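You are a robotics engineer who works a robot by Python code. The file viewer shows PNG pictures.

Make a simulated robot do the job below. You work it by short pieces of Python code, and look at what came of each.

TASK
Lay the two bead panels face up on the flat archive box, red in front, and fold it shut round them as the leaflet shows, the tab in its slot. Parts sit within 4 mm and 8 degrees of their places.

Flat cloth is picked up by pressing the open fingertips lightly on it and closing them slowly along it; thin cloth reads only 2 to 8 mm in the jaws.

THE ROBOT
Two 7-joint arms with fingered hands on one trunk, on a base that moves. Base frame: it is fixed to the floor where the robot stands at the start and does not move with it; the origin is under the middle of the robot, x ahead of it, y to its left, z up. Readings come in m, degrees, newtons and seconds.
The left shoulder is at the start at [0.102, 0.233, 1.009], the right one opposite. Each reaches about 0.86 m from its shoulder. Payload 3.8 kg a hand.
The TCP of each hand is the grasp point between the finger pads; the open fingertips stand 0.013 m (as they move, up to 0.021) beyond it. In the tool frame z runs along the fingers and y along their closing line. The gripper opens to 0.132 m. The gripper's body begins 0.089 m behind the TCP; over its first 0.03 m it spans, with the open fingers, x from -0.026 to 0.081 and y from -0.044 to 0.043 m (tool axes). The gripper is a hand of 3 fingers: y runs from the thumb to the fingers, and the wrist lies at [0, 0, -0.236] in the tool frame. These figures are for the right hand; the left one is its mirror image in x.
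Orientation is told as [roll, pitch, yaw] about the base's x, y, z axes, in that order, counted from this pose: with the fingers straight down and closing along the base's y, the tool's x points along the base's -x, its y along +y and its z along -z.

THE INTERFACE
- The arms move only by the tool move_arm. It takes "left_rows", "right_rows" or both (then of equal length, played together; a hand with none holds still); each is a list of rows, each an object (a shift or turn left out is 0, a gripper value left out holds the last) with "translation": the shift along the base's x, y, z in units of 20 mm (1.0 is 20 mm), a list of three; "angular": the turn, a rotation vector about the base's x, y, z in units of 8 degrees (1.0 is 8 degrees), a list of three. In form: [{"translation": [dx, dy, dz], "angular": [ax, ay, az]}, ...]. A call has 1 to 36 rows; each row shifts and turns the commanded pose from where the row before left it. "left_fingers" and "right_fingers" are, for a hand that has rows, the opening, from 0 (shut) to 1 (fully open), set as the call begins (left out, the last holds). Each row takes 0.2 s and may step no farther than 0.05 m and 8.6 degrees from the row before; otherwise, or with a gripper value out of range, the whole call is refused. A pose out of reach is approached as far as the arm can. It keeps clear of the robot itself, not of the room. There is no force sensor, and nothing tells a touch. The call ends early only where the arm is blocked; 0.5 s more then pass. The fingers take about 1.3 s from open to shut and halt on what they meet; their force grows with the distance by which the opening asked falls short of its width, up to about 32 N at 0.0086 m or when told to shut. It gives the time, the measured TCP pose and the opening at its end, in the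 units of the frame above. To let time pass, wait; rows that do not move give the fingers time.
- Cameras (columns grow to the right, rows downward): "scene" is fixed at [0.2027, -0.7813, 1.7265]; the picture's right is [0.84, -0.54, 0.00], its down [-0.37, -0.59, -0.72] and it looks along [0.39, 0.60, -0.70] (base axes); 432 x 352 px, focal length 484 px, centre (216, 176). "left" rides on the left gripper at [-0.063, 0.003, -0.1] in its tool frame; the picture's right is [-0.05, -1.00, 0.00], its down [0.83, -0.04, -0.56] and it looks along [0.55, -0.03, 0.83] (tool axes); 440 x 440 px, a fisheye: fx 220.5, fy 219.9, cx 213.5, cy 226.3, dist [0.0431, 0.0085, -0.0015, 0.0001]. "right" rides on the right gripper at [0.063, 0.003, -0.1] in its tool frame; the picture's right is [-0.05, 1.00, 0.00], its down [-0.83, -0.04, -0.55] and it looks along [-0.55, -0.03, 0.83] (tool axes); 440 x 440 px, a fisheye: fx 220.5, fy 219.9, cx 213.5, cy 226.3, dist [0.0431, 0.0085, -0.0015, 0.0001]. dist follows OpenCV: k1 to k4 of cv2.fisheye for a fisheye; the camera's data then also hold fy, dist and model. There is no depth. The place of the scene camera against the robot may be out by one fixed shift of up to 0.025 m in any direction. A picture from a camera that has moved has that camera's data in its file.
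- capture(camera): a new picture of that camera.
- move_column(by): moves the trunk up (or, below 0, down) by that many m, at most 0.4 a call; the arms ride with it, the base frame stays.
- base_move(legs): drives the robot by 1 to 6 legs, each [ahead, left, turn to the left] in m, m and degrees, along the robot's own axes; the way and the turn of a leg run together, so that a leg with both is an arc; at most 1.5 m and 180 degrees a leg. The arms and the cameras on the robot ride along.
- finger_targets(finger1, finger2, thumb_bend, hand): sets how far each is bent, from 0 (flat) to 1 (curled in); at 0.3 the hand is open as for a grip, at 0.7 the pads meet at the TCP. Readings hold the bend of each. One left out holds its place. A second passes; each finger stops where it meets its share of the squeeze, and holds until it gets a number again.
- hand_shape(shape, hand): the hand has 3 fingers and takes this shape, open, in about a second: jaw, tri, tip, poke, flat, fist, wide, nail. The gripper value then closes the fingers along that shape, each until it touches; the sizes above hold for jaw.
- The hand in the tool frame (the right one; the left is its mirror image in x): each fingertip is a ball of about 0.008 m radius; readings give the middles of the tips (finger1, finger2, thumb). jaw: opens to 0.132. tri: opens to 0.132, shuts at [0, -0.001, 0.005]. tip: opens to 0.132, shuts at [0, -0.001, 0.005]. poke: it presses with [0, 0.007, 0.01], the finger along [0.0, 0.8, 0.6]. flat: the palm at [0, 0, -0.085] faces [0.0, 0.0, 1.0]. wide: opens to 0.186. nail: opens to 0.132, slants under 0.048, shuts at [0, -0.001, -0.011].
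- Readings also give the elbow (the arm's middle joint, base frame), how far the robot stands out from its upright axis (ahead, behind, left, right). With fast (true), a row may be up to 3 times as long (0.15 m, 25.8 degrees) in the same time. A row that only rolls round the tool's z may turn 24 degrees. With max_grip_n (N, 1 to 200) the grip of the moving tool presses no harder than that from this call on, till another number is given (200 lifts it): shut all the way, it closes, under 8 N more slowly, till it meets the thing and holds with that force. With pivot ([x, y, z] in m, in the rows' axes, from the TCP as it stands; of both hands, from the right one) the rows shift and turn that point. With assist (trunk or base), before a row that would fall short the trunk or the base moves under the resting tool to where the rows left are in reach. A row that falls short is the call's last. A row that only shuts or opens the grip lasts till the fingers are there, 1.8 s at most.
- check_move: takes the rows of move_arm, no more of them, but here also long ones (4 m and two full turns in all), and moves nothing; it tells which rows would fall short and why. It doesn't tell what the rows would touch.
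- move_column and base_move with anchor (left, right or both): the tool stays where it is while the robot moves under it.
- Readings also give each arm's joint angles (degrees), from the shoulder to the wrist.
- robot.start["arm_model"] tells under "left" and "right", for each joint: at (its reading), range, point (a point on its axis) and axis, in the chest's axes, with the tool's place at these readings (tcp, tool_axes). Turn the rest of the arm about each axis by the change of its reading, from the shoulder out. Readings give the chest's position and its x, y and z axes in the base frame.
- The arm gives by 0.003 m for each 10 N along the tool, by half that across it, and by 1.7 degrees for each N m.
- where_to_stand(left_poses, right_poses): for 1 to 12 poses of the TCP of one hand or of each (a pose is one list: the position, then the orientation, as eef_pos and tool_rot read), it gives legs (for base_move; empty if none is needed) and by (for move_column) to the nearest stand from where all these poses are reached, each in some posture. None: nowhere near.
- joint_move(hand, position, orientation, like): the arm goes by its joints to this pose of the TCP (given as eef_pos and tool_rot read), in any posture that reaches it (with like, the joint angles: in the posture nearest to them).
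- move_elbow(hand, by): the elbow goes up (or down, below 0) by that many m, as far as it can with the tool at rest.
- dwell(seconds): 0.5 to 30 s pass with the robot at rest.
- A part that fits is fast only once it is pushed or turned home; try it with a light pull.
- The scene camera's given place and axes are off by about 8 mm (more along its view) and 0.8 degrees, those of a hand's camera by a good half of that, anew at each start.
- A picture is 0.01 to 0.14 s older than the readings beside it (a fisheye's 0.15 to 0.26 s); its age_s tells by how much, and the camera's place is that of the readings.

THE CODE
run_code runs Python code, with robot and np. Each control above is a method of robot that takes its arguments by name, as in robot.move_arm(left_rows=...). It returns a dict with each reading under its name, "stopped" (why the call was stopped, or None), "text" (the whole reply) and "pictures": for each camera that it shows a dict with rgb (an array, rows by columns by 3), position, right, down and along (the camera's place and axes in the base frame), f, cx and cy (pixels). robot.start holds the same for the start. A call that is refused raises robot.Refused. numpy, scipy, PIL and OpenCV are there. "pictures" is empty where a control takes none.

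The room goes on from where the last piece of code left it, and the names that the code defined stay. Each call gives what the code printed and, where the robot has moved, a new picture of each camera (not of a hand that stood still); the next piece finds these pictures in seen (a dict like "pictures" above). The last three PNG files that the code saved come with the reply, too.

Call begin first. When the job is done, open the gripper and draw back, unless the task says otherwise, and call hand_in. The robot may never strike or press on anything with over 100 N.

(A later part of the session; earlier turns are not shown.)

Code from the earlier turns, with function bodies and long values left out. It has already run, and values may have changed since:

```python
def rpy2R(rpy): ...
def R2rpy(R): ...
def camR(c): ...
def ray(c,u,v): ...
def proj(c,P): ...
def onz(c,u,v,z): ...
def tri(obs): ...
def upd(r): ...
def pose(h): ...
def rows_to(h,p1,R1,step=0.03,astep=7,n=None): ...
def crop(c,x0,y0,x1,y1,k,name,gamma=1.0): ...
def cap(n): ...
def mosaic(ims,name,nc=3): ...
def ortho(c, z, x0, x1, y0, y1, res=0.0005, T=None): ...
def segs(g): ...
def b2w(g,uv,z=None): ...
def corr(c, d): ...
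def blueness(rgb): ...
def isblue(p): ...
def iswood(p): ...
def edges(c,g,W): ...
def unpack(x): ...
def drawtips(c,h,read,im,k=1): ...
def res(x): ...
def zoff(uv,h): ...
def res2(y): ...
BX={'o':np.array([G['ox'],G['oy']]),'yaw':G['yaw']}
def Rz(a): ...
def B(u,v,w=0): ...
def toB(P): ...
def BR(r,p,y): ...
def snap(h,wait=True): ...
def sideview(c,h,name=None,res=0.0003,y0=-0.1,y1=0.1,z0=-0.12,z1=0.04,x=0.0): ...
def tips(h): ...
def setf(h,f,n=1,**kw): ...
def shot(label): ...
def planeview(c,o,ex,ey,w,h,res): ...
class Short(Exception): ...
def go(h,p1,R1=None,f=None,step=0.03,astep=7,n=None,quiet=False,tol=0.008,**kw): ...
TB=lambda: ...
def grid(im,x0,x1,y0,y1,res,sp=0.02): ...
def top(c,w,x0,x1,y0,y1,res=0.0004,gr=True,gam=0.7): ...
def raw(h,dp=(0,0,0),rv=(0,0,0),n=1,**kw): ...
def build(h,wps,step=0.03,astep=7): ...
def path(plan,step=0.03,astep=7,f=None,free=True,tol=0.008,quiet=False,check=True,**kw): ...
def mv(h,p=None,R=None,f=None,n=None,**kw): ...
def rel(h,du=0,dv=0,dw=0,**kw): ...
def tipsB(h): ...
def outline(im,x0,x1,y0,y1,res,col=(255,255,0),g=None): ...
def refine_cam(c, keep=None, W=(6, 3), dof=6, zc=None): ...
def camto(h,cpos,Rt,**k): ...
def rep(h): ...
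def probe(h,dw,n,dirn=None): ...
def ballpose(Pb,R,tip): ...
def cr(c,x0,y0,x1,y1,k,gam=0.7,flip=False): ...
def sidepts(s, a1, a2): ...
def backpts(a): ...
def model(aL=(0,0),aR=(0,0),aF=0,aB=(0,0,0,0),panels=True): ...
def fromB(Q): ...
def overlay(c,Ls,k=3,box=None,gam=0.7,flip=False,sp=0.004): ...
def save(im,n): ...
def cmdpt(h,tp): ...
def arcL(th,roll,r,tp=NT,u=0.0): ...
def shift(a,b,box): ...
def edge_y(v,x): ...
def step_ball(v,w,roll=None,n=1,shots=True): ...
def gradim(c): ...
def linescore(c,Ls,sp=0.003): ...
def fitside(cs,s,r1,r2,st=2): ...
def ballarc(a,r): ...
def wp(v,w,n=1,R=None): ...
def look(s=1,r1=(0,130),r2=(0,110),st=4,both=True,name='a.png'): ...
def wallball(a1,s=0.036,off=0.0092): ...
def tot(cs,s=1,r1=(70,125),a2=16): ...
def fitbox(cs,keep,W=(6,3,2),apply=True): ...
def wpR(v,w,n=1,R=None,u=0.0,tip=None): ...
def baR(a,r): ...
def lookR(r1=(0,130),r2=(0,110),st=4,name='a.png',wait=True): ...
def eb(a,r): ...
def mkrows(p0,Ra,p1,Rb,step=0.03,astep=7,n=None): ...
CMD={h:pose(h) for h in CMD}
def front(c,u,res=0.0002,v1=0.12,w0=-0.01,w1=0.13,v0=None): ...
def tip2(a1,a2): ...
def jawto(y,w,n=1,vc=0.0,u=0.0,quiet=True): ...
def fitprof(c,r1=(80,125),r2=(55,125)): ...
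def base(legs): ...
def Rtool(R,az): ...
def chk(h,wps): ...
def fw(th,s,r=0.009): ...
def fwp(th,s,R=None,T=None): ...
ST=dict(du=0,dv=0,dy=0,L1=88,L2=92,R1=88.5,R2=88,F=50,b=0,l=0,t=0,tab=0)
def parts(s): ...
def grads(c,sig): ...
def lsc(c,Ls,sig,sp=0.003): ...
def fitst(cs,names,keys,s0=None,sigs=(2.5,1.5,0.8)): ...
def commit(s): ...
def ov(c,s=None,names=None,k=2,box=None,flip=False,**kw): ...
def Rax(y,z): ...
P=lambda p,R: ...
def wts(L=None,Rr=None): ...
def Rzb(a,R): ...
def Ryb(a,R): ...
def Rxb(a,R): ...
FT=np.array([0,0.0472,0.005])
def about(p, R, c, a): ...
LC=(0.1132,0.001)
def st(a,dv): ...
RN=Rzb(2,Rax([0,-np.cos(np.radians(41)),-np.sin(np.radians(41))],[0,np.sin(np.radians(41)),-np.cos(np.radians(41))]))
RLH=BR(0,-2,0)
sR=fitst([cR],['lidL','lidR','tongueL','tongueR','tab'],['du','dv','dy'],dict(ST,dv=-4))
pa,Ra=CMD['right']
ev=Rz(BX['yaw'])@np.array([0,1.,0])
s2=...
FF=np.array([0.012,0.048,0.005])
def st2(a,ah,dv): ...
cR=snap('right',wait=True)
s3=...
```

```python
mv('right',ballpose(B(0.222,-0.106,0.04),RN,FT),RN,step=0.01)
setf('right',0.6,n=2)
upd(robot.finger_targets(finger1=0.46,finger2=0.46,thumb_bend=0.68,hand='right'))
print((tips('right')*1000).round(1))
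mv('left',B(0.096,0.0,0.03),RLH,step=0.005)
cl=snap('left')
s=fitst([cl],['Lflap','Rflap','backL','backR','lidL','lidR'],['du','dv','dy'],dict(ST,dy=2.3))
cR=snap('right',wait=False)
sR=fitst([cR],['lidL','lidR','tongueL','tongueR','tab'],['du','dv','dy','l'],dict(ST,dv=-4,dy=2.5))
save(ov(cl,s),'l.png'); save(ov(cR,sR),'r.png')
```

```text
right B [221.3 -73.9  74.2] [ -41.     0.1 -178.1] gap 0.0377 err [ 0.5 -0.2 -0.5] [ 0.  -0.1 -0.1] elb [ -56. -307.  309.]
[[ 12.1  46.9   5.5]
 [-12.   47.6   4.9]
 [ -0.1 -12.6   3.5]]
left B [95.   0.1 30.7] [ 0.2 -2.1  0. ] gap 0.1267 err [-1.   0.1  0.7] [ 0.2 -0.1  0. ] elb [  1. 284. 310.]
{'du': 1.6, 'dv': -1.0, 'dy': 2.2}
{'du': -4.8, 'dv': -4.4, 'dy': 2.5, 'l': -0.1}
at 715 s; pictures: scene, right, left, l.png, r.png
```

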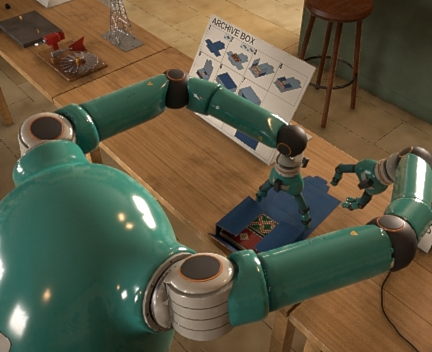

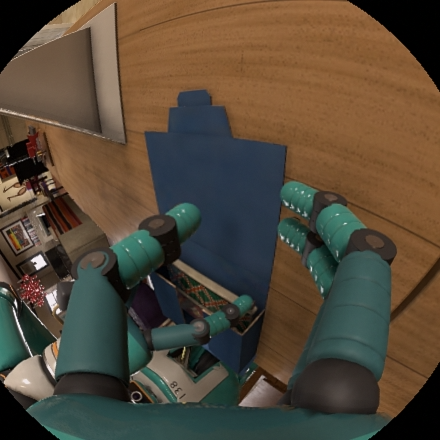

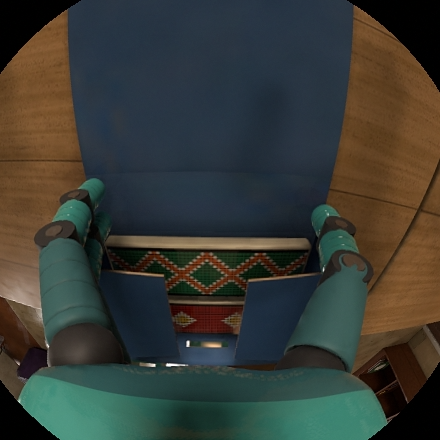

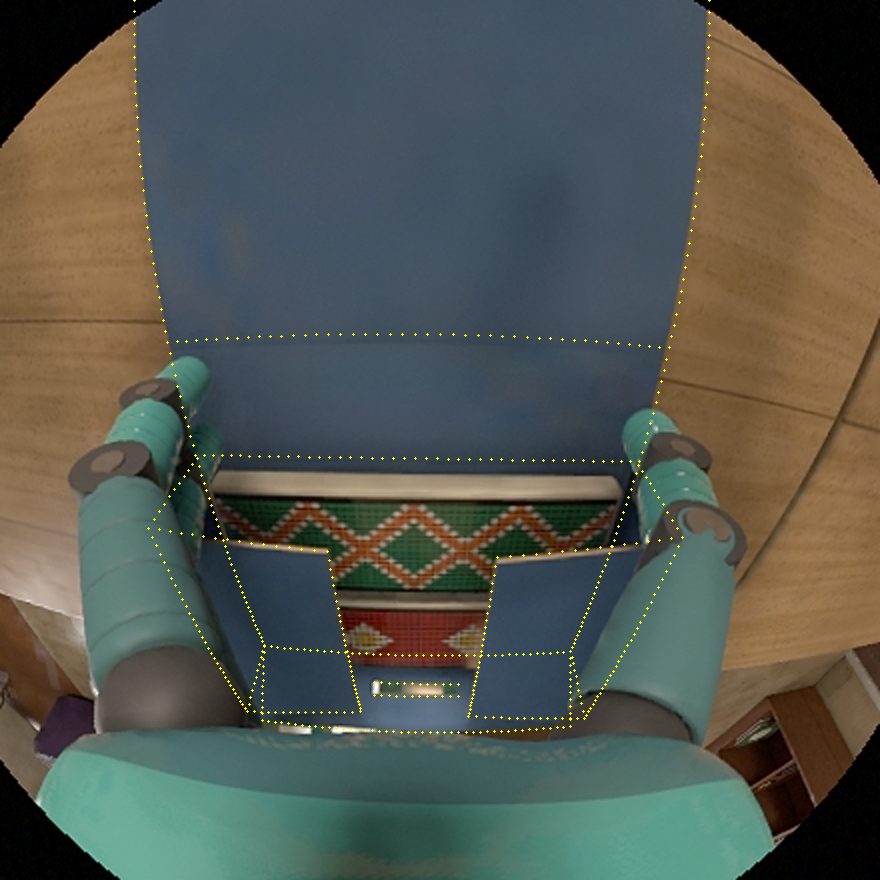

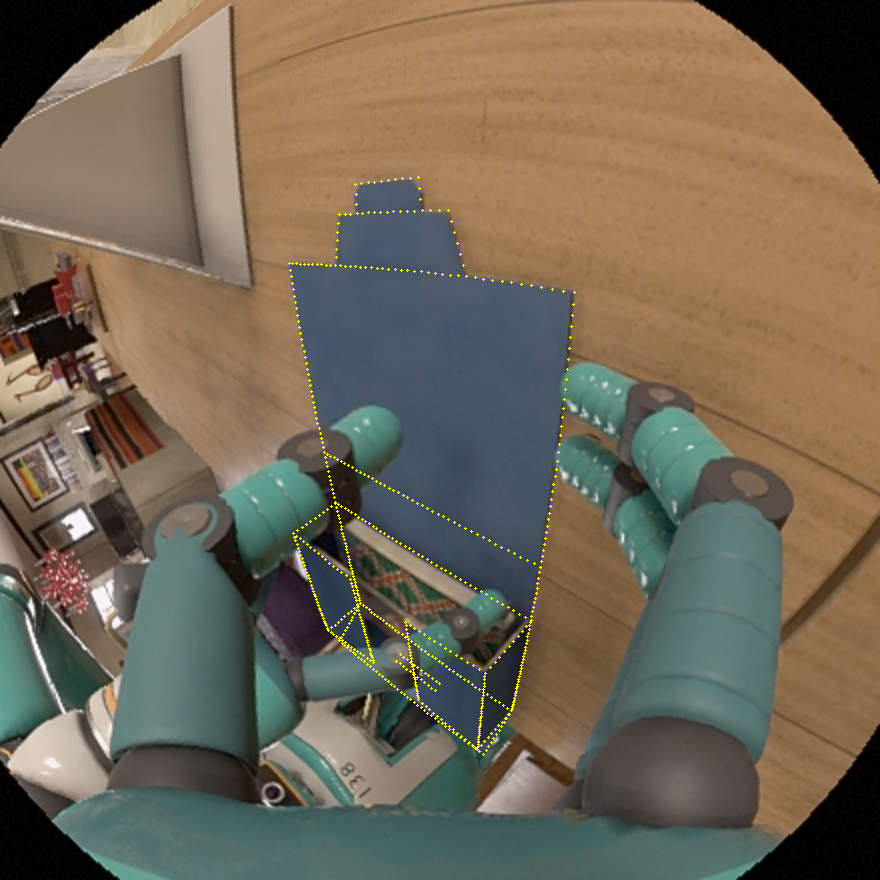

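```python
commit(dict(s,du=-1,dv=-1,dy=2.3))
def RNf(yw=2): 
    q=np.radians(41); return Rzb(yw,Rax([0,-np.cos(q),-np.sin(q)],[0,np.sin(q),-np.cos(q)]))
RN=RNf(); RLH=BR(0,-2,0)
mv('left',B(0.095,0.0,0.018),RLH)
mv('left',B(0.095,0.0,0.006),RLH,free=False,tol=0.02,step=0.003)
mv('right',ballpose(B(0.225,-0.102,0.014),RN,FT),RN,step=0.01)
mv('right',ballpose(B(0.225,-0.100,0.0055),RN,FT),RN,free=False,step=0.004)
mv('right',ballpose(B(0.225,-0.0800,0.0055),RN,FT),RN,free=False,step=0.002,tol=0.02)
print((tips('right')*1000).round(1)); rep('left')
pa,Ra=CMD['right']; ev=Rz(BX['yaw'])@np.array([0,1.,0])
path({'right':[st2(a,min(a,30+0.3*(a-30)),0.003*a/38) for a in (1,2,3.5,6,9,12,15,18,21,24,27,30,33,36,38)]},free=False,tol=0.02)
cR=snap('right',wait=True); print((tipsB('right')*1000).round(1)); rep('left')
for l0 in (5,20,35):
    s3=fitst([cR],['lidL','lidR','tongueL','tongueR','tab'],['du','dv','dy','l'],dict(ST,l=l0,dv=-4,dy=2.5,du=-2))
save(ov(cR,s3,k=3,box=(100,50,400,350)),'r.png')
```

```text
left B [94.6 -0.9 17.7] [ 0.1 -2.2 -0.2] gap 0.1267 err [-0.4 -0.9 -0.3] [ 0.1 -0.2 -0.2] elb [ 13. 285. 302.]
left B [96.3 -1.4 13.6] [ 0.1 -1.9  0.2] gap 0.128 err [ 1.3 -1.4  7.6] [0.1 0.1 0.2] elb [ 15. 282. 302.]
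right B [224.8 -69.   49.6] [ -40.9    0.2 -178.3] gap 0.0453 err [0.9 0.7 0.9] [-0.1 -0.2 -0.3] elb [ -59. -282.  290.]
right B [225.1 -67.8  42.4] [ -40.9    0.1 -177.8] gap 0.045 err [ 1.2 -0.1  2.2] [-0.1 -0.1  0.2] elb [ -54. -278.  291.]
right B [224.9 -53.4  40.4] [ -40.     0.4 -178.2] gap 0.0405 err [ 1.1 -5.7  0.2] [-1.  -0.4 -0.2] elb [ -51. -271.  293.]
[[ 12.4  40.4   7. ]
 [-12.1  41.3   5.6]
 [ -0.1 -12.6   3.5]]
left B [96.1 -0.8 13.7] [-0.1 -1.9  1. ] gap 0.1283 err [ 1.1 -0.8  7.7] [-0.1  0.1  1. ] elb [ 12. 283. 302.]
right B [177.9 -42.3 103.6] [ -39.7   32.1 -177.7] gap 0.0463 err [-0.4  2.4  0.5] [-0.   0.3 -0.1] elb [-128. -384.  354.]
[[208.8 -75.2  80.2]
 [186.9 -75.1  68.5]
 [174.7 -30.6 108.2]]
left B [95.3 -0.9 13. ] [ 0.4 -1.9  0.5] gap 0.1278 err [ 0.3 -0.9  7. ] [0.4 0.1 0.5] elb [ 12. 286. 300.]
{'du': -3.1, 'dv': -6.2, 'dy': 4.1, 'l': -0.7}
{'du': -6.0, 'dv': -8.3, 'dy': 4.0, 'l': 27.9}
{'du': -1.2, 'dv': -6.4, 'dy': 2.9, 'l': 34.0}
at 726 s; pictures: scene, right, left, r.png
```

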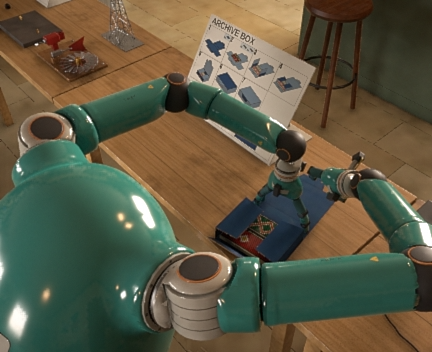

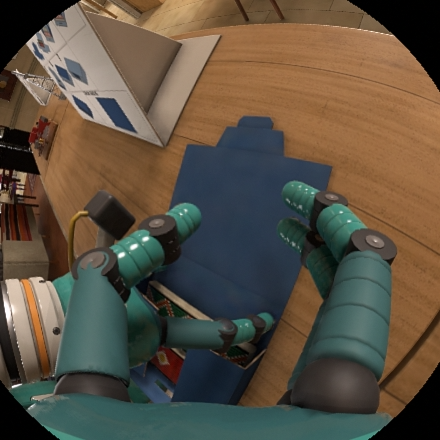

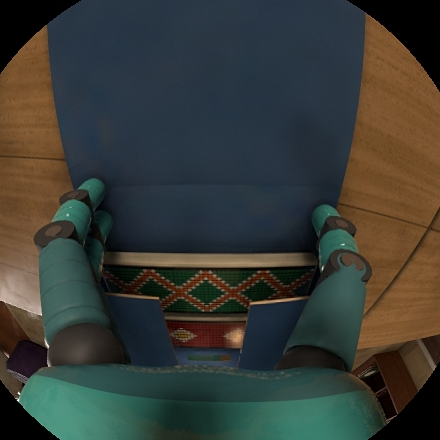

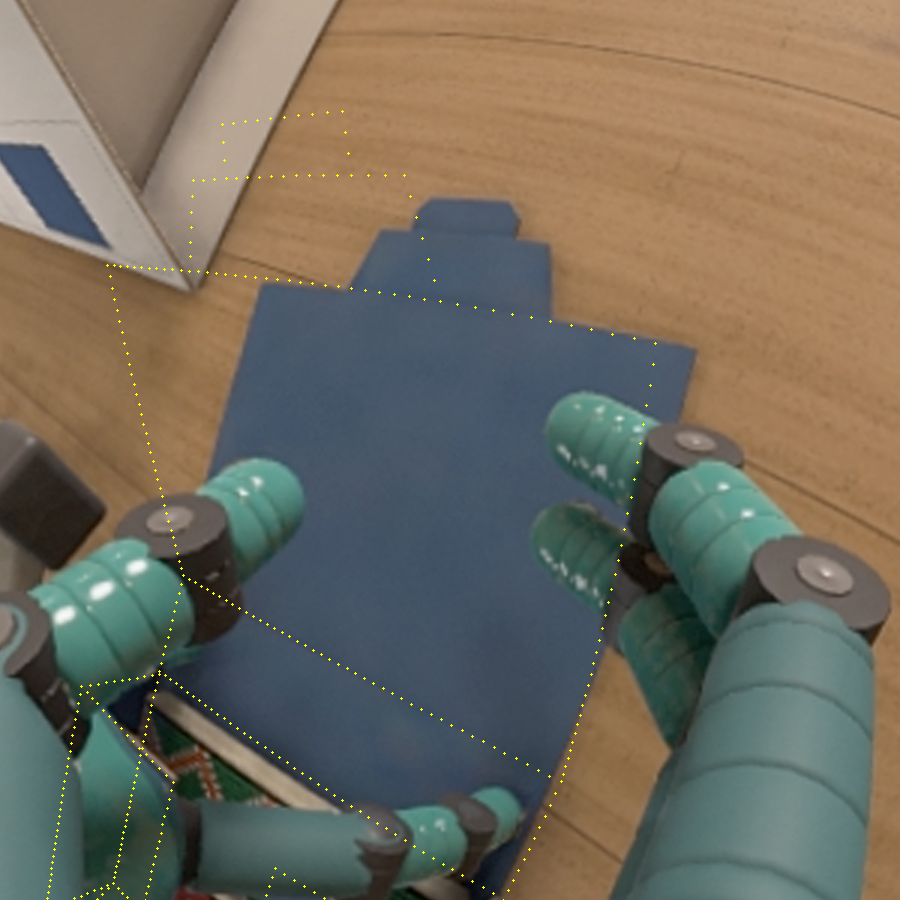

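```python
def RNf(yw=2,lean=41): 
    q=np.radians(lean); return Rzb(yw,Rax([0,-np.cos(q),-np.sin(q)],[0,np.sin(q),-np.cos(q)]))
mv('right',ballpose(B(0.222,-0.1,0.05),RN,FT),RN,step=0.01)
upd(robot.hand_shape(shape='jaw',hand='right')); setf('right',0.3,n=3)
print((tips('right')*1000).round(1))
mv('left',B(0.096,0.0,0.03),RLH,step=0.005)
mv('left',B(0.12,0.0,0.11),BR(0,-10,0))
cl=snap('left')
s=fitst([cl],['Lflap','Rflap','backL','backR','lidL','lidR','tongueL','tongueR','tab'],['du','dv','dy'],dict(ST,dy=3.7,dv=-2))
cR=snap('right',wait=False)
sR=fitst([cR],['lidL','lidR','tongueL','tongueR','tab'],['du','dv','dy','l'],dict(ST,dv=-6,dy=4))
save(ov(cl,s),'l.png'); save(ov(cR,sR),'r.png')
```

```text
right B [220.7 -67.4  83.9] [ -41.2   -0.2 -177.9] gap 0.0463 err [-0.2  0.3 -0.8] [0.2 0.2 0.1] elb [ -58. -291.  315.]
[[ 12.7  27.3   5. ]
 [-11.6  27.4   4.8]
 [  0.1 -28.3   3.3]]
left B [96.6 -0.9 30.3] [ 0.1 -1.9  0.2] gap 0.1276 err [ 0.6 -0.9  0.3] [0.1 0.1 0.2] elb [ 13. 284. 307.]
left B [121.1   0.  109.9] [-0.  -9.9  0.2] gap 0.1276 err [ 1.1  0.  -0.1] [-0.   0.1  0.2] elb [ 15. 294. 358.]
{'du': -3.1, 'dv': -2.9, 'dy': 3.8}
{'du': -5.0, 'dv': -7.5, 'dy': 4.1, 'l': -0.0}
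at 735 s; pictures: scene, right, left, l.png, r.png
```

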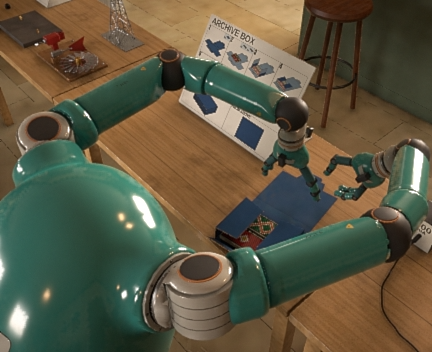

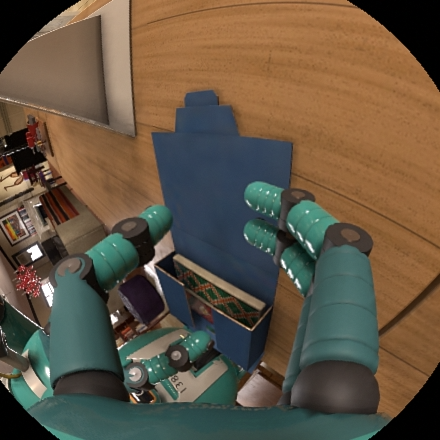

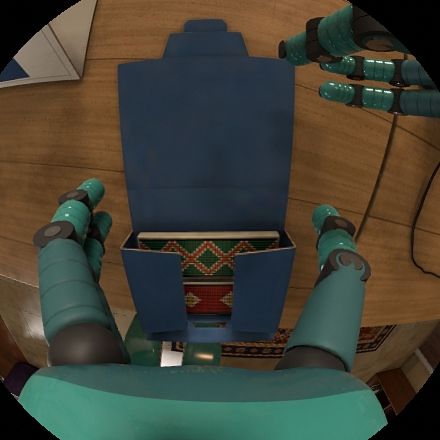

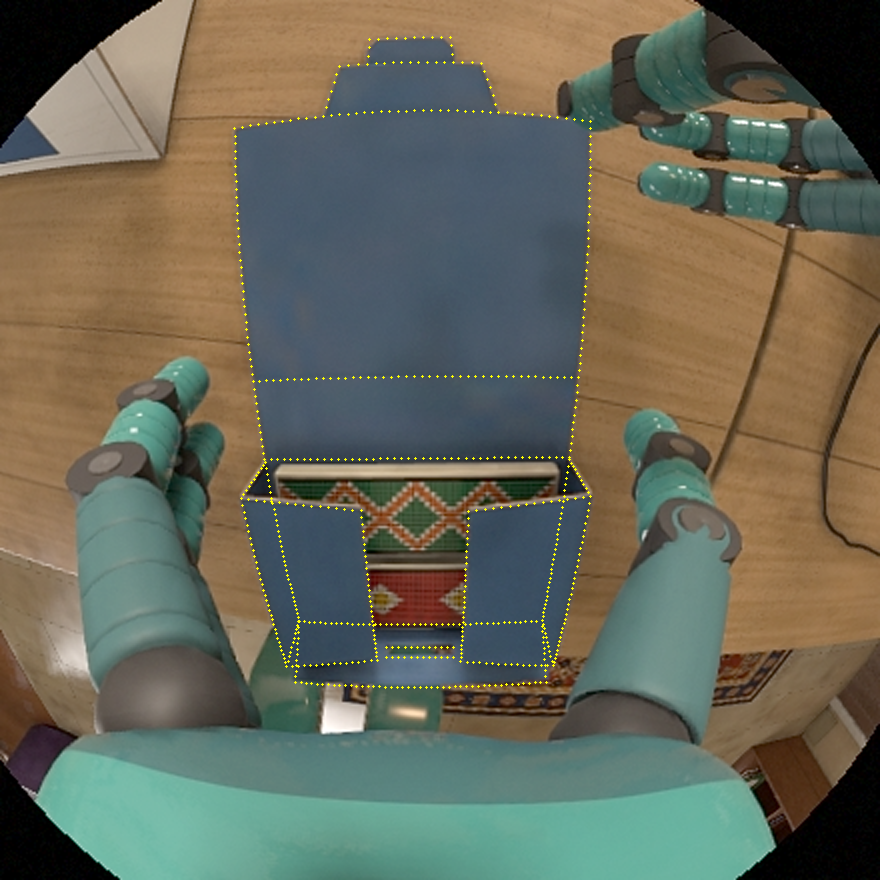

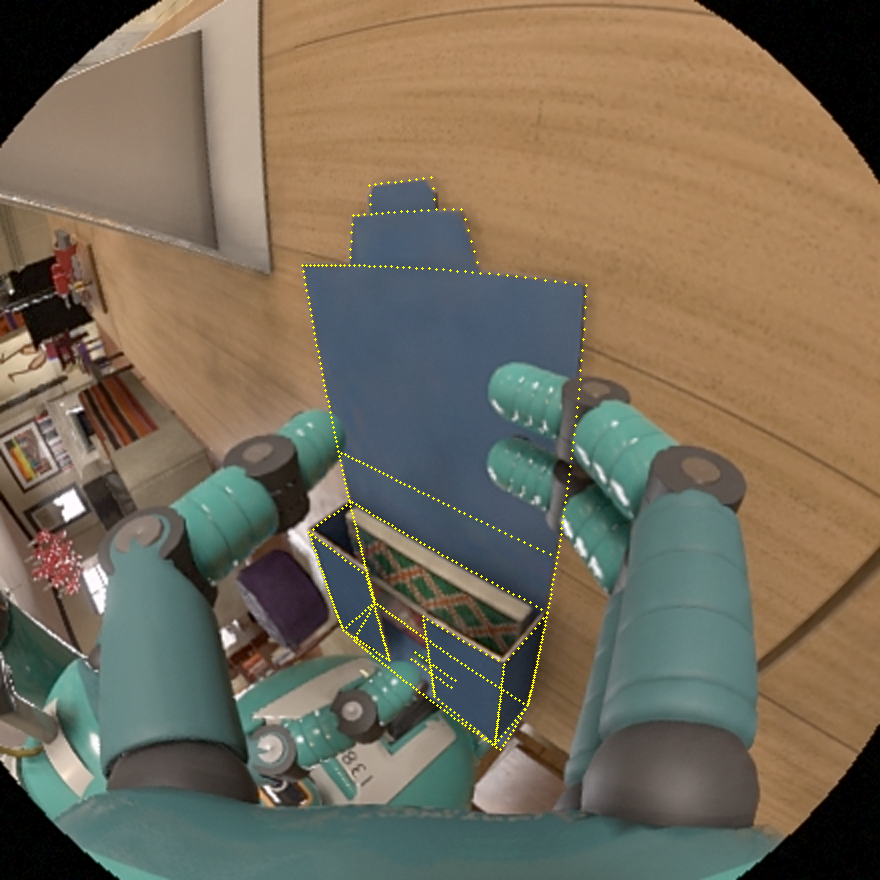

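```python
commit(s)
FT3=np.array([0,0.0274,0.0049]); FF=np.array([0.012,0.0274,0.0049])
RN=RNf(2,29); RLH=BR(0,-2,0)
mv('right',ballpose(B(0.225,-0.106,0.03),RN,FT3),RN,step=0.015)
mv('left',B(0.096,0.0,0.07),RLH)
mv('left',B(0.096,0.0,0.018),RLH,step=0.015)
mv('left',B(0.096,0.0,0.0055),RLH,free=False,tol=0.02,step=0.003)
mv('right',ballpose(B(0.225,-0.102,0.014),RN,FT3),RN,step=0.01)
mv('right',ballpose(B(0.225,-0.100,0.0055),RN,FT3),RN,free=False,step=0.004)
for v in (-0.092,-0.088,-0.085,-0.082):
    mv('right',ballpose(B(0.225,v,0.0055),RN,FT3),RN,free=False,step=0.002,tol=0.02)
    print((tips('right')*1000).round(1).tolist()); rep('left')
```

```text
right B [223.3 -83.1  46.3] [ -29.1    0.1 -177.9] gap 0.0398 err [-1.   1.3 -1.3] [ 0.1 -0.1  0.1] elb [ -59. -251.  313.]
left B [97.6  1.3 67.2] [ 0.  -2.  -0.1] gap 0.1276 err [ 1.6  1.3 -2.8] [ 0.   0.  -0.1] elb [ 39. 296. 329.]
left B [95.9  0.7 18.2] [ 0.  -2.  -0.1] gap 0.1276 err [-0.1  0.7  0.2] [ 0.   0.  -0.1] elb [ 36. 295. 306.]
left B [95.3 -1.6 14. ] [-0.1 -2.2 -0.2] gap 0.1284 err [-0.7 -1.6  8.5] [-0.1 -0.2 -0.2] elb [ 39. 289. 301.]
right B [224.4 -80.8  32.2] [ -29.1    0.2 -178. ] gap 0.0398 err [ 0.1 -0.4  0.6] [ 0.1 -0.2 -0. ] elb [ -58. -247.  308.]
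right B [224.2 -77.7  25.4] [ -28.7    0.  -177.9] gap 0.0398 err [-0.1  0.7  2.3] [-0.3 -0.   0.1] elb [ -55. -245.  304.]
right B [225.1 -72.3  24.8] [ -28.4    0.1 -178.1] gap 0.0397 err [ 0.8 -1.9  1.7] [-0.6 -0.1 -0.1] elb [ -53. -240.  306.]
[[12.0, 28.0, 4.6], [-11.9, 28.9, 5.1], [-0.8, -28.6, 3.9]]
left B [95.1 -1.  13.9] [ 0.3 -2.1 -0.1] gap 0.1272 err [-0.9 -1.   8.4] [ 0.3 -0.1 -0.1] elb [ 37. 286. 302.]
right B [226.8 -71.2  26.7] [ -28.     0.2 -178.1] gap 0.0408 err [ 2.6 -4.8  3.6] [-1.  -0.2 -0.1] elb [ -55. -240.  306.]
[[12.1, 30.3, 5.1], [-12.7, 28.6, 5.8], [-0.8, -28.6, 3.9]]
left B [95.1 -1.1 14. ] [ 0.2 -2.1 -0. ] gap 0.1278 err [-0.9 -1.1  8.5] [ 0.2 -0.1 -0. ] elb [ 37. 290. 303.]
right B [224.9 -68.8  25. ] [ -28.     0.1 -178.3] gap 0.041 err [ 0.6 -5.4  1.9] [-1.  -0.1 -0.3] elb [ -54. -238.  306.]
[[11.7, 28.9, 5.1], [-12.1, 28.1, 4.3], [-0.8, -28.6, 3.9]]
left B [95.  -1.  14.2] [ 0.1 -1.9  0.4] gap 0.1284 err [-1.  -1.   8.7] [0.1 0.1 0.4] elb [ 37. 290. 303.]
right B [225.9 -68.3  26.5] [ -27.8    0.2 -178.3] gap 0.0405 err [ 1.7 -7.8  3.4] [-1.2 -0.2 -0.3] elb [ -52. -239.  308.]
[[11.7, 28.9, 5.1], [-11.7, 29.4, 5.5], [-0.8, -28.6, 3.9]]
left B [94.5  0.3 13.2] [-0.1 -2.   0.7] gap 0.128 err [-1.5  0.3  7.7] [-0.1 -0.   0.7] elb [ 38. 291. 301.]
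at 745 s; pictures: scene, right, left
```

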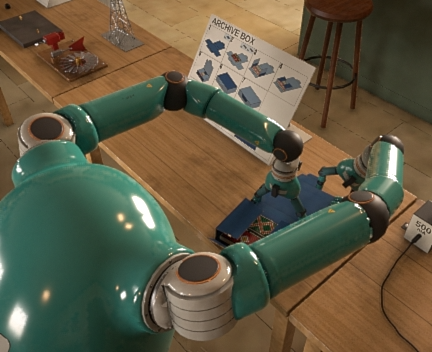

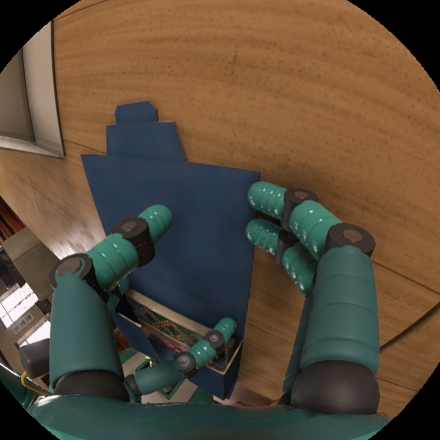

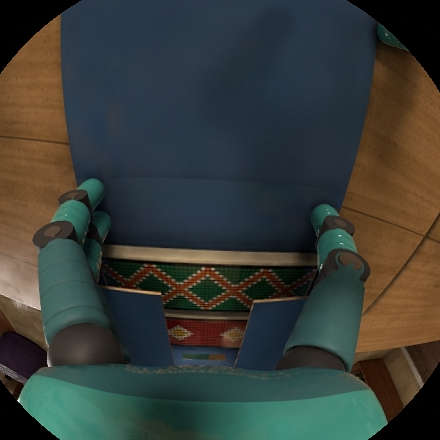

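```python
pa,Ra=CMD['right']; ev=Rz(BX['yaw'])@np.array([0,1.,0])
path({'right':[st(a,0.0015*a/18) for a in (1,2,3.5,6,9,12,15,18)]},free=False,tol=0.02)
cR=snap('right',wait=True); print((tipsB('right')*1000).round(1)); rep('left')
best=None
for l0 in (0,15):
    s2=fitst([cR],['lidL','lidR','tongueL','tongueR','tab'],['du','dv','dy','l'],dict(ST,l=l0,dv=-4,dy=2,du=-2))
save(ov(cR,s2,k=3,box=(50,50,350,350)),'r.png')
```

```text
right B [213.9 -66.4  57. ] [ -27.6   18.4 -178.1] gap 0.0404 err [ 1.9 -7.4  0.7] [-0.7 -0.4 -0.4] elb [ -96. -314.  351.]
[[231.6 -88.   43.8]
 [209.3 -88.3  36.6]
 [209.4 -39.1  65.9]]
left B [94.8  0.5 13.5] [ 0.  -1.9  1. ] gap 0.1285 err [-1.2  0.5  8. ] [-0.   0.1  1. ] elb [ 39. 288. 302.]
{'du': -3.7, 'dv': -5.3, 'dy': 2.3, 'l': 16.2}
{'du': -3.7, 'dv': -5.3, 'dy': 2.3, 'l': 16.2}
at 748 s; pictures: scene, right, r.png
```

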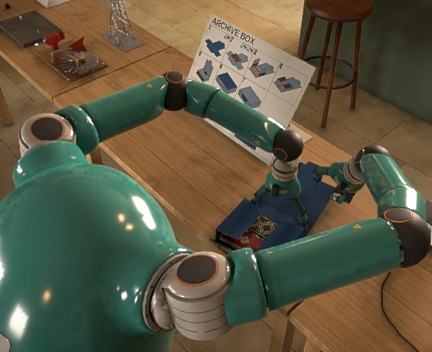

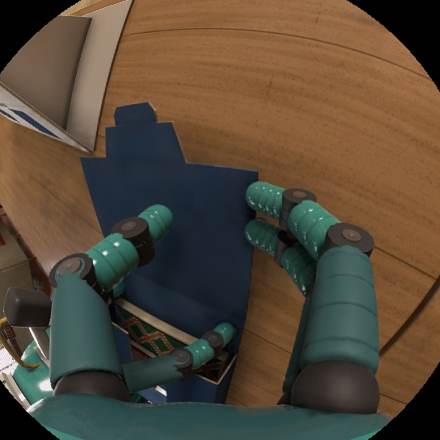

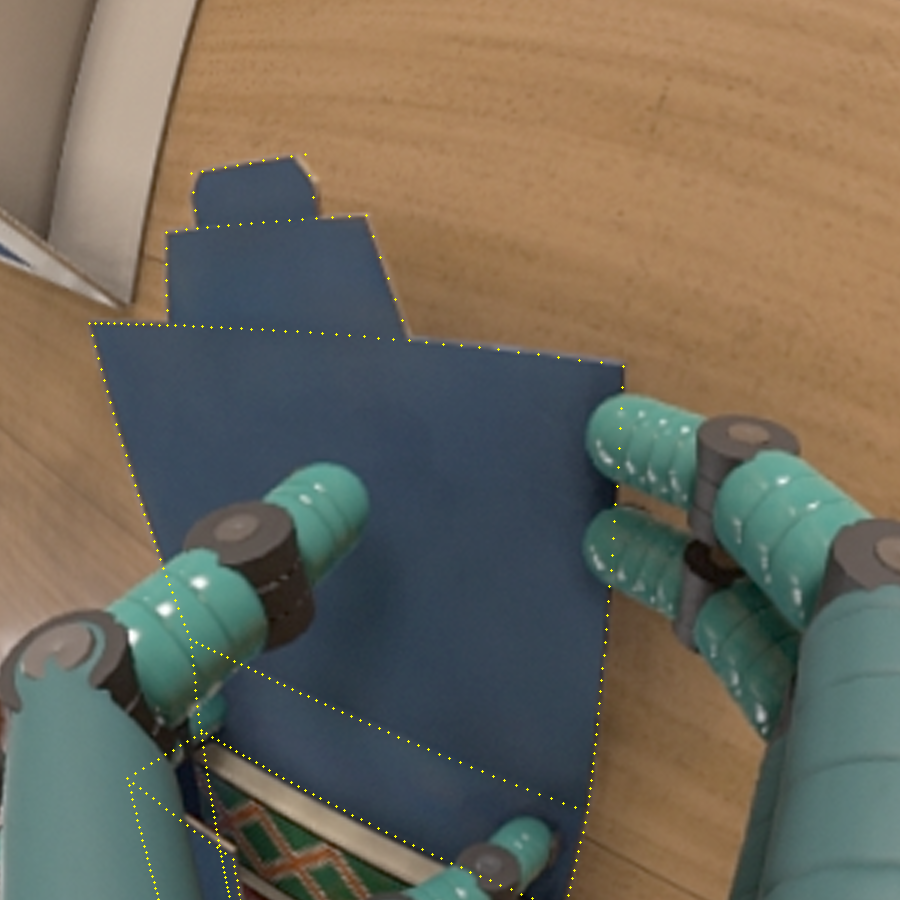

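```python
path({'right':[st(a,0.0015+0.0012*(a-18)/20) for a in (20,23,26,29,32,35,38)]},free=False,tol=0.02)
upd(robot.dwell(seconds=4))
cR=snap('right',wait=False); print((tipsB('right')*1000).round(1)); rep('left'); rep('right')
for l0 in (8,35):
    s3=fitst([cR],['lidL','lidR','tongueL','tongueR','tab'],['du','dv','dy','l'],dict(s2,l=l0))
save(ov(cR,s3,k=3,box=(50,50,350,350)),'r.png')
```

```text
right B [189.1 -63.1  87.3] [ -26.2   38.1 -177.1] gap 0.041 err [ 2.  -5.4  0.5] [-1.  -0.2 -0.4] elb [-129. -346.  399.]
[[208.7 -85.   80.3]
 [189.2 -86.3  66.2]
 [179.9 -36.2  93.2]]
left B [94.5  0.5 13.1] [ 0.3 -1.8  0.8] gap 0.1274 err [-1.5  0.5  7.6] [0.3 0.2 0.8] elb [ 37. 289. 301.]
right B [187.6 -63.3  86.5] [ -26.2   38.1 -177.1] gap 0.0398 err [ 0.4 -5.5 -0.3] [-1.  -0.2 -0.4] elb [-130. -345.  399.]
{'du': -9.8, 'dv': -22.6, 'dy': 10.4, 'l': 6.8}
{'du': -2.6, 'dv': -6.8, 'dy': 2.9, 'l': 34.6}
at 754 s; pictures: scene, right, r.png
```

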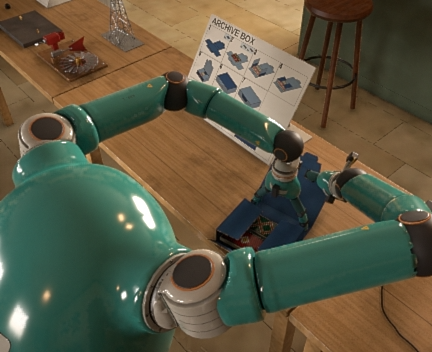

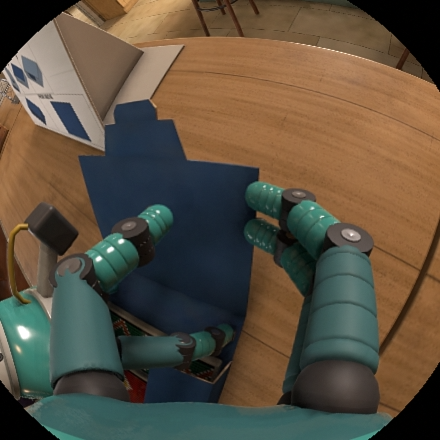

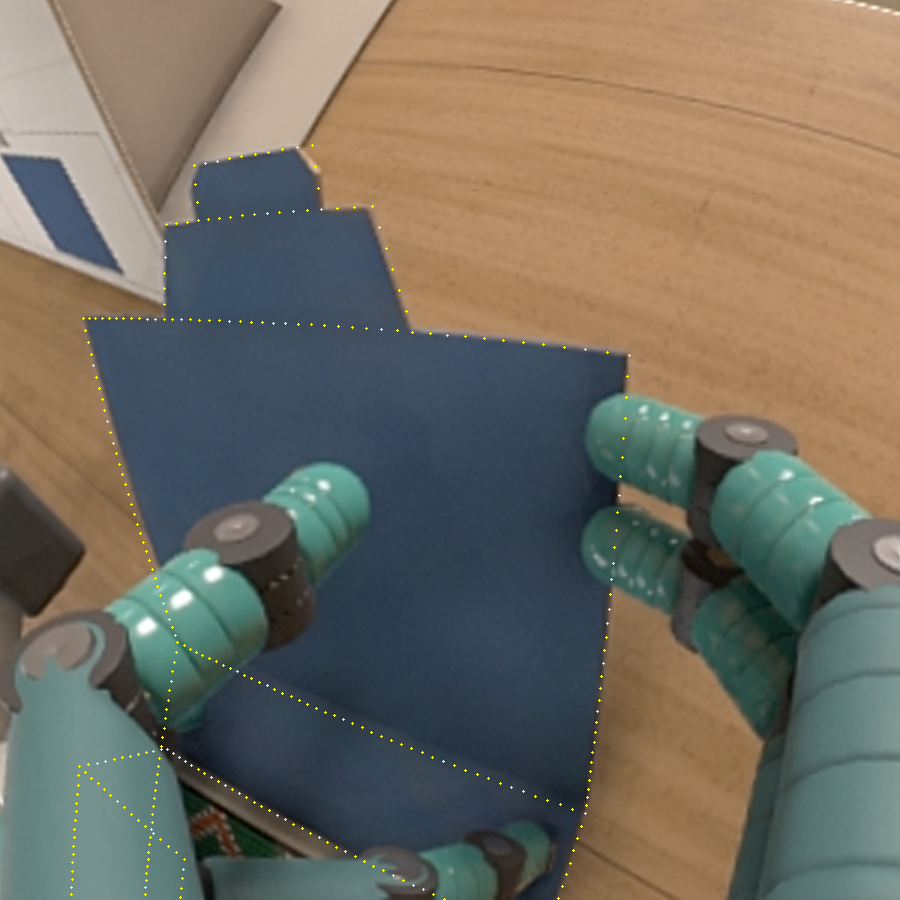

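```python
path({'right':[st2(a,38,0.0027+0.001*(a-38)/8) for a in (40,42,44,46)]},free=False,tol=0.02)
upd(robot.dwell(seconds=10))
cR=snap('right',wait=False); rep('right')
s4=fitst([cR],['lidL','lidR','tongueL','tongueR','tab'],['du','dv','dy','l'],dict(s3,l=43))
path({'right':[st2(a,min(a,38),0.003) for a in (42,38,34,30,26,23)]},free=False,tol=0.02)
rel('right',dv=-0.025,n=6,free=False,tol=0.02)
cR2=snap('right')
s5=fitst([cR2],['lidL','lidR','tongueL','tongueR','tab'],['du','dv','dy','l'],dict(s3,l=18))
mosaic([ov(cR,s4),ov(cR2,s5)],'r.png',2)
```

```text
right B [175.9 -56.7  98. ] [ -26.9   38.1 -177.2] gap 0.0397 err [ 0.8  0.  -1.2] [-0.4 -0.1 -0.1] elb [-142. -350.  405.]
right B [175.6 -57.2  97.8] [ -26.9   38.1 -177.2] gap 0.0397 err [ 0.5 -0.4 -1.4] [-0.4 -0.1 -0.1] elb [-141. -352.  403.]
{'du': -0.4, 'dv': -9.8, 'dy': 2.2, 'l': 51.2}
right B [207.2 -57.6  62.8] [ -28.    22.9 -177.7] gap 0.0397 err [ 0.4 -0.2 -1.9] [-0.1  0.1  0.1] elb [-105. -319.  369.]
right B [206.4 -81.8  65. ] [ -28.    23.1 -177.7] gap 0.0397 err [-0.4  0.7  0.3] [-0.1 -0.1  0.1] elb [-114. -334.  365.]
{'du': -3.2, 'dv': -5.9, 'dy': 2.5, 'l': 15.8}
at 770 s; pictures: scene, right, r.png
```

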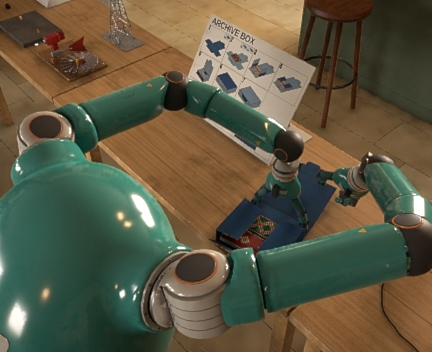

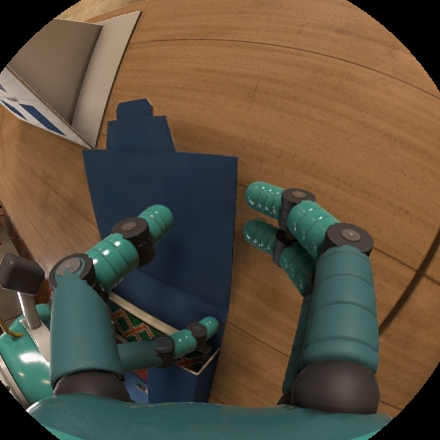

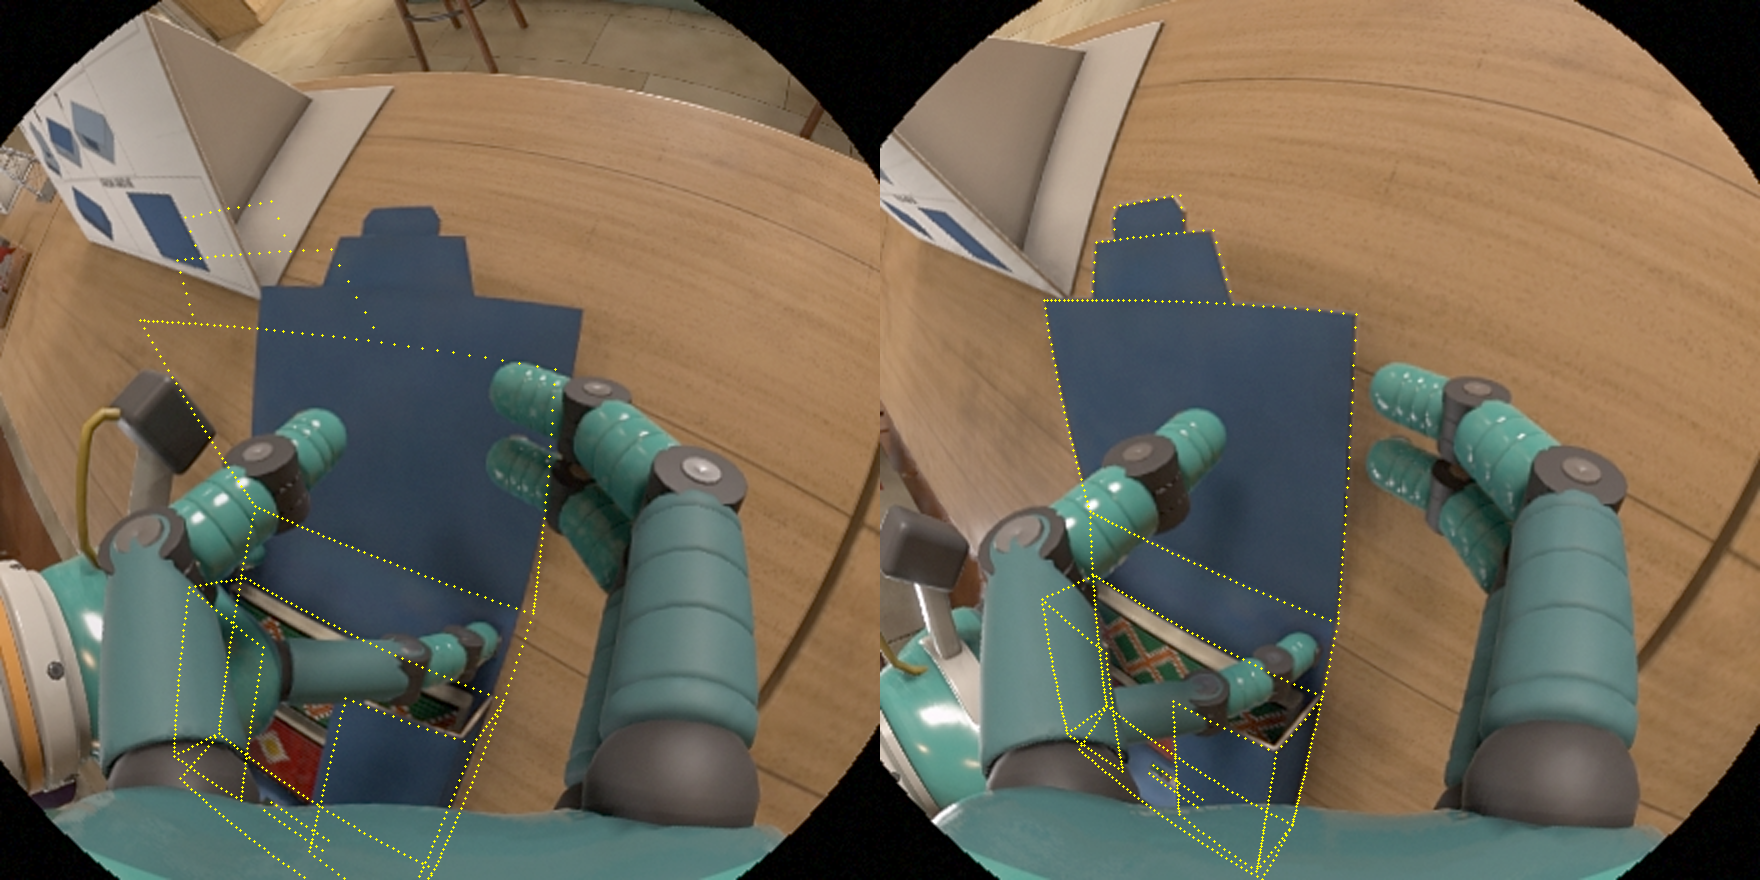

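```python
mv('left',B(0.094,0.003,0.03),RLH,step=0.005)
mv('left',B(0.09,0.003,0.09),RLH,step=0.02)
mv('left',B(0.10,0.0,0.125),BR(0,-12,0))
cl=snap('left')
s=fitst([cl],['Lflap','Rflap','backL','backR','lidL','lidR','tongueL','tongueR','tab'],['du','dv','dy','l'],dict(ST,dy=2.4,dv=-1.5,du=-1,l=15))
save(ov(cl,s),'l.png')
commit(s); print(BX)
def chain(b,l,s_,off):
    # point on lid at distance s_ from the lid crease, off along the outer normal
    ps=backpts((b,l,0,0)); t=np.radians(b+l); d=np.array([np.cos(t),np.sin(t)]); n=np.array([np.sin(t),-np.cos(t)])
    return ps[1]+s_*d+off*n
RU=RNf(0,45); FN=np.array([-0.012,0.0274,0.0049])
def up(b,l,ah,s_=0.085,v=-0.080):
    q=chain(b,l,s_,0.009); R=Ryb(-ah,RU); return (ballpose(B(q[0],v,q[1]),R,FN),R)
wps=[(ballpose(B(0.195,-0.11,0.012),RU,FN),RU),(ballpose(B(0.195,-0.08,0.012),RU,FN),RU)]+[up(b,30,b+10) for b in (10,30,50,70,90)]
print(chk('right',wps)[:400])
def RLs(lean,az=0,yaw=90): return Rtool(Rxb(-lean,BR(0,0,yaw)),az)
R=RLs(40); print((np.array([R[:,i]@Rz(BX['yaw']) for i in range(3)])).round(2))
print(chk('left',[(B(-0.02,0.1,0.12),R),(B(-0.02,0.085,0.055),R)])[:300])
```

```text
left B [91.5  3.8 30.6] [-0.2 -1.8 -0. ] gap 0.1275 err [-2.5  0.8  0.6] [-0.2  0.2 -0. ] elb [ 35. 297. 315.]
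left B [90.2  3.8 89.9] [-0.1 -1.8 -0. ] gap 0.1276 err [ 0.2  0.8 -0.1] [-0.1  0.2 -0. ] elb [ 37. 297. 343.]
left B [ 98.6  -1.5 125.3] [  0.1 -12.1  -0. ] gap 0.1276 err [-1.4 -1.5  0.3] [ 0.1 -0.1  0. ] elb [ 34. 296. 375.]
{'du': -1.2, 'dv': -1.7, 'dy': 2.2, 'l': 15.1}
{'o': array([ 0.686 , -0.2145]), 'yaw': np.float64(21.122766731803345)}
every row is in reach
right fingertips at the last pose, as now bent (base frame): [[0.741, -0.279, 0.91], [0.744, -0.277, 0.886], [0.691, -0.256, 0.891]]
[[-0.   -0.77  0.64]
 [-1.    0.   -0.  ]
 [ 0.   -0.64 -0.77]]
every row is in reach
left fingertips at the last pose, as now bent (base frame): [[0.567, -0.163, 0.803], [0.574, -0.18, 0.818], [0.705, -0.119, 0.811]]
at 773 s; pictures: scene, left, l.png
```

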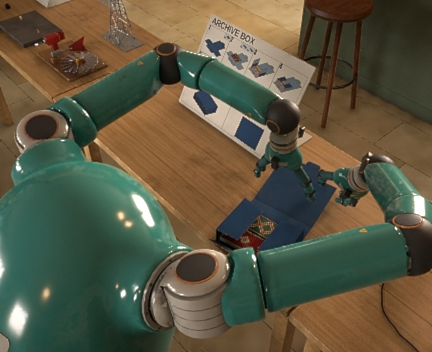

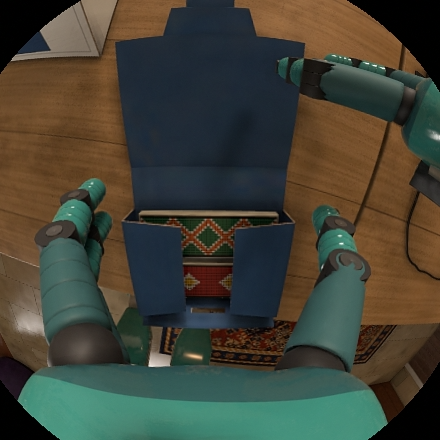

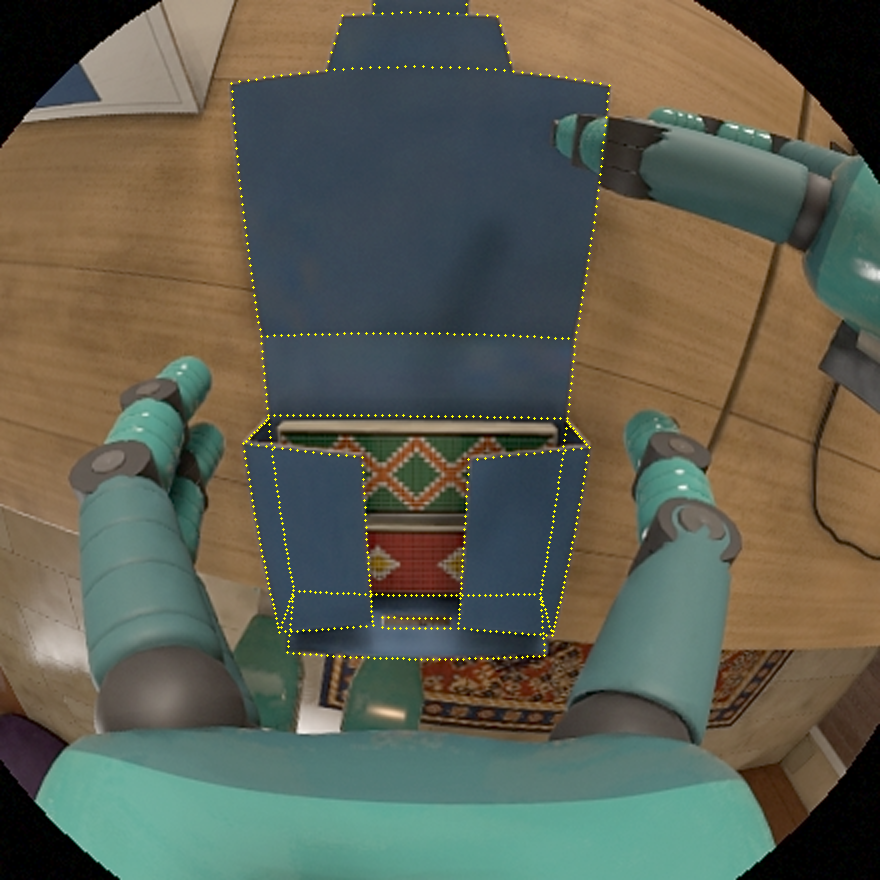

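```python
setf('left',0.35,n=2)
mv('left',B(0.0,0.09,0.13),RLs(15,yaw=50))
tl=tips('left'); print((tl*1000).round(1))
for az in (11,-11):
    R=RLs(40,az); print(az,((tl@R.T)@Rz(BX['yaw'])*1000).round(1).tolist())
az=min((11,-11),key=lambda az:abs(((tl[0]-tl[2])@RLs(40,az).T)[2]))
RLW=RLs(40,az); TLW=(tl[0]+tl[2])/2
mv('left',ballpose(B(-0.02,0.084,0.075),RLW,TLW),RLW)
print((tipsB('left')*1000).round(1))
mv('right',ballpose(B(0.2,-0.115,0.04),RU,FN),RU)
mv('right',ballpose(B(0.2,-0.108,0.0125),RU,FN),RU,step=0.01)
print((tipsB('right')*1000).round(1))
cl=snap('left'); cR=snap('right',wait=False)
mosaic([ov(cl),ov(cR)],'r.png',2)
```

```text
left B [ -0.2  92.8 128. ] [-9.4 11.5 49.2] gap 0.0465 err [-0.2  2.8 -2. ] [0.2 0.3 0.1] elb [ 41. 447. 356.]
[[-12.5  30.6   4.9]
 [ 11.9  30.5   4.9]
 [  0.3 -31.8   4.2]]
11 [[-27.7, 10.7, -15.4], [-32.2, -7.6, 0.0], [31.2, -7.6, 0.9]]
-11 [[-32.4, 1.8, -7.9], [-27.7, -16.6, 7.5], [31.3, 1.7, -6.9]]
left B [-21.7  83.7  82.4] [  9.   39.1 104.4] gap 0.0465 err [-2.3  1.4 -0. ] [ 0.  -0.1  0.2] elb [  0. 533. 288.]
[[-54.1  85.3  74.5]
 [-49.3  67.   89.9]
 [  9.5  85.5  75.5]]
right B [212.6 -98.1  62. ] [ -44.9    0.1 -179.7] gap 0.0397 err [ 0.6  1.  -0.8] [-0.1 -0.1  0.3] elb [ -79. -272.  285.]
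right B [213.  -93.1  36.5] [ -45.     0.  -179.7] gap 0.0397 err [ 1.  -1.   1.2] [0.  0.  0.3] elb [ -79. -264.  269.]
[[ 225.  -109.    12.9]
 [ 200.4 -109.5   13.7]
 [ 212.1  -70.1   54. ]]
at 784 s; pictures: scene, right, left, r.png
```

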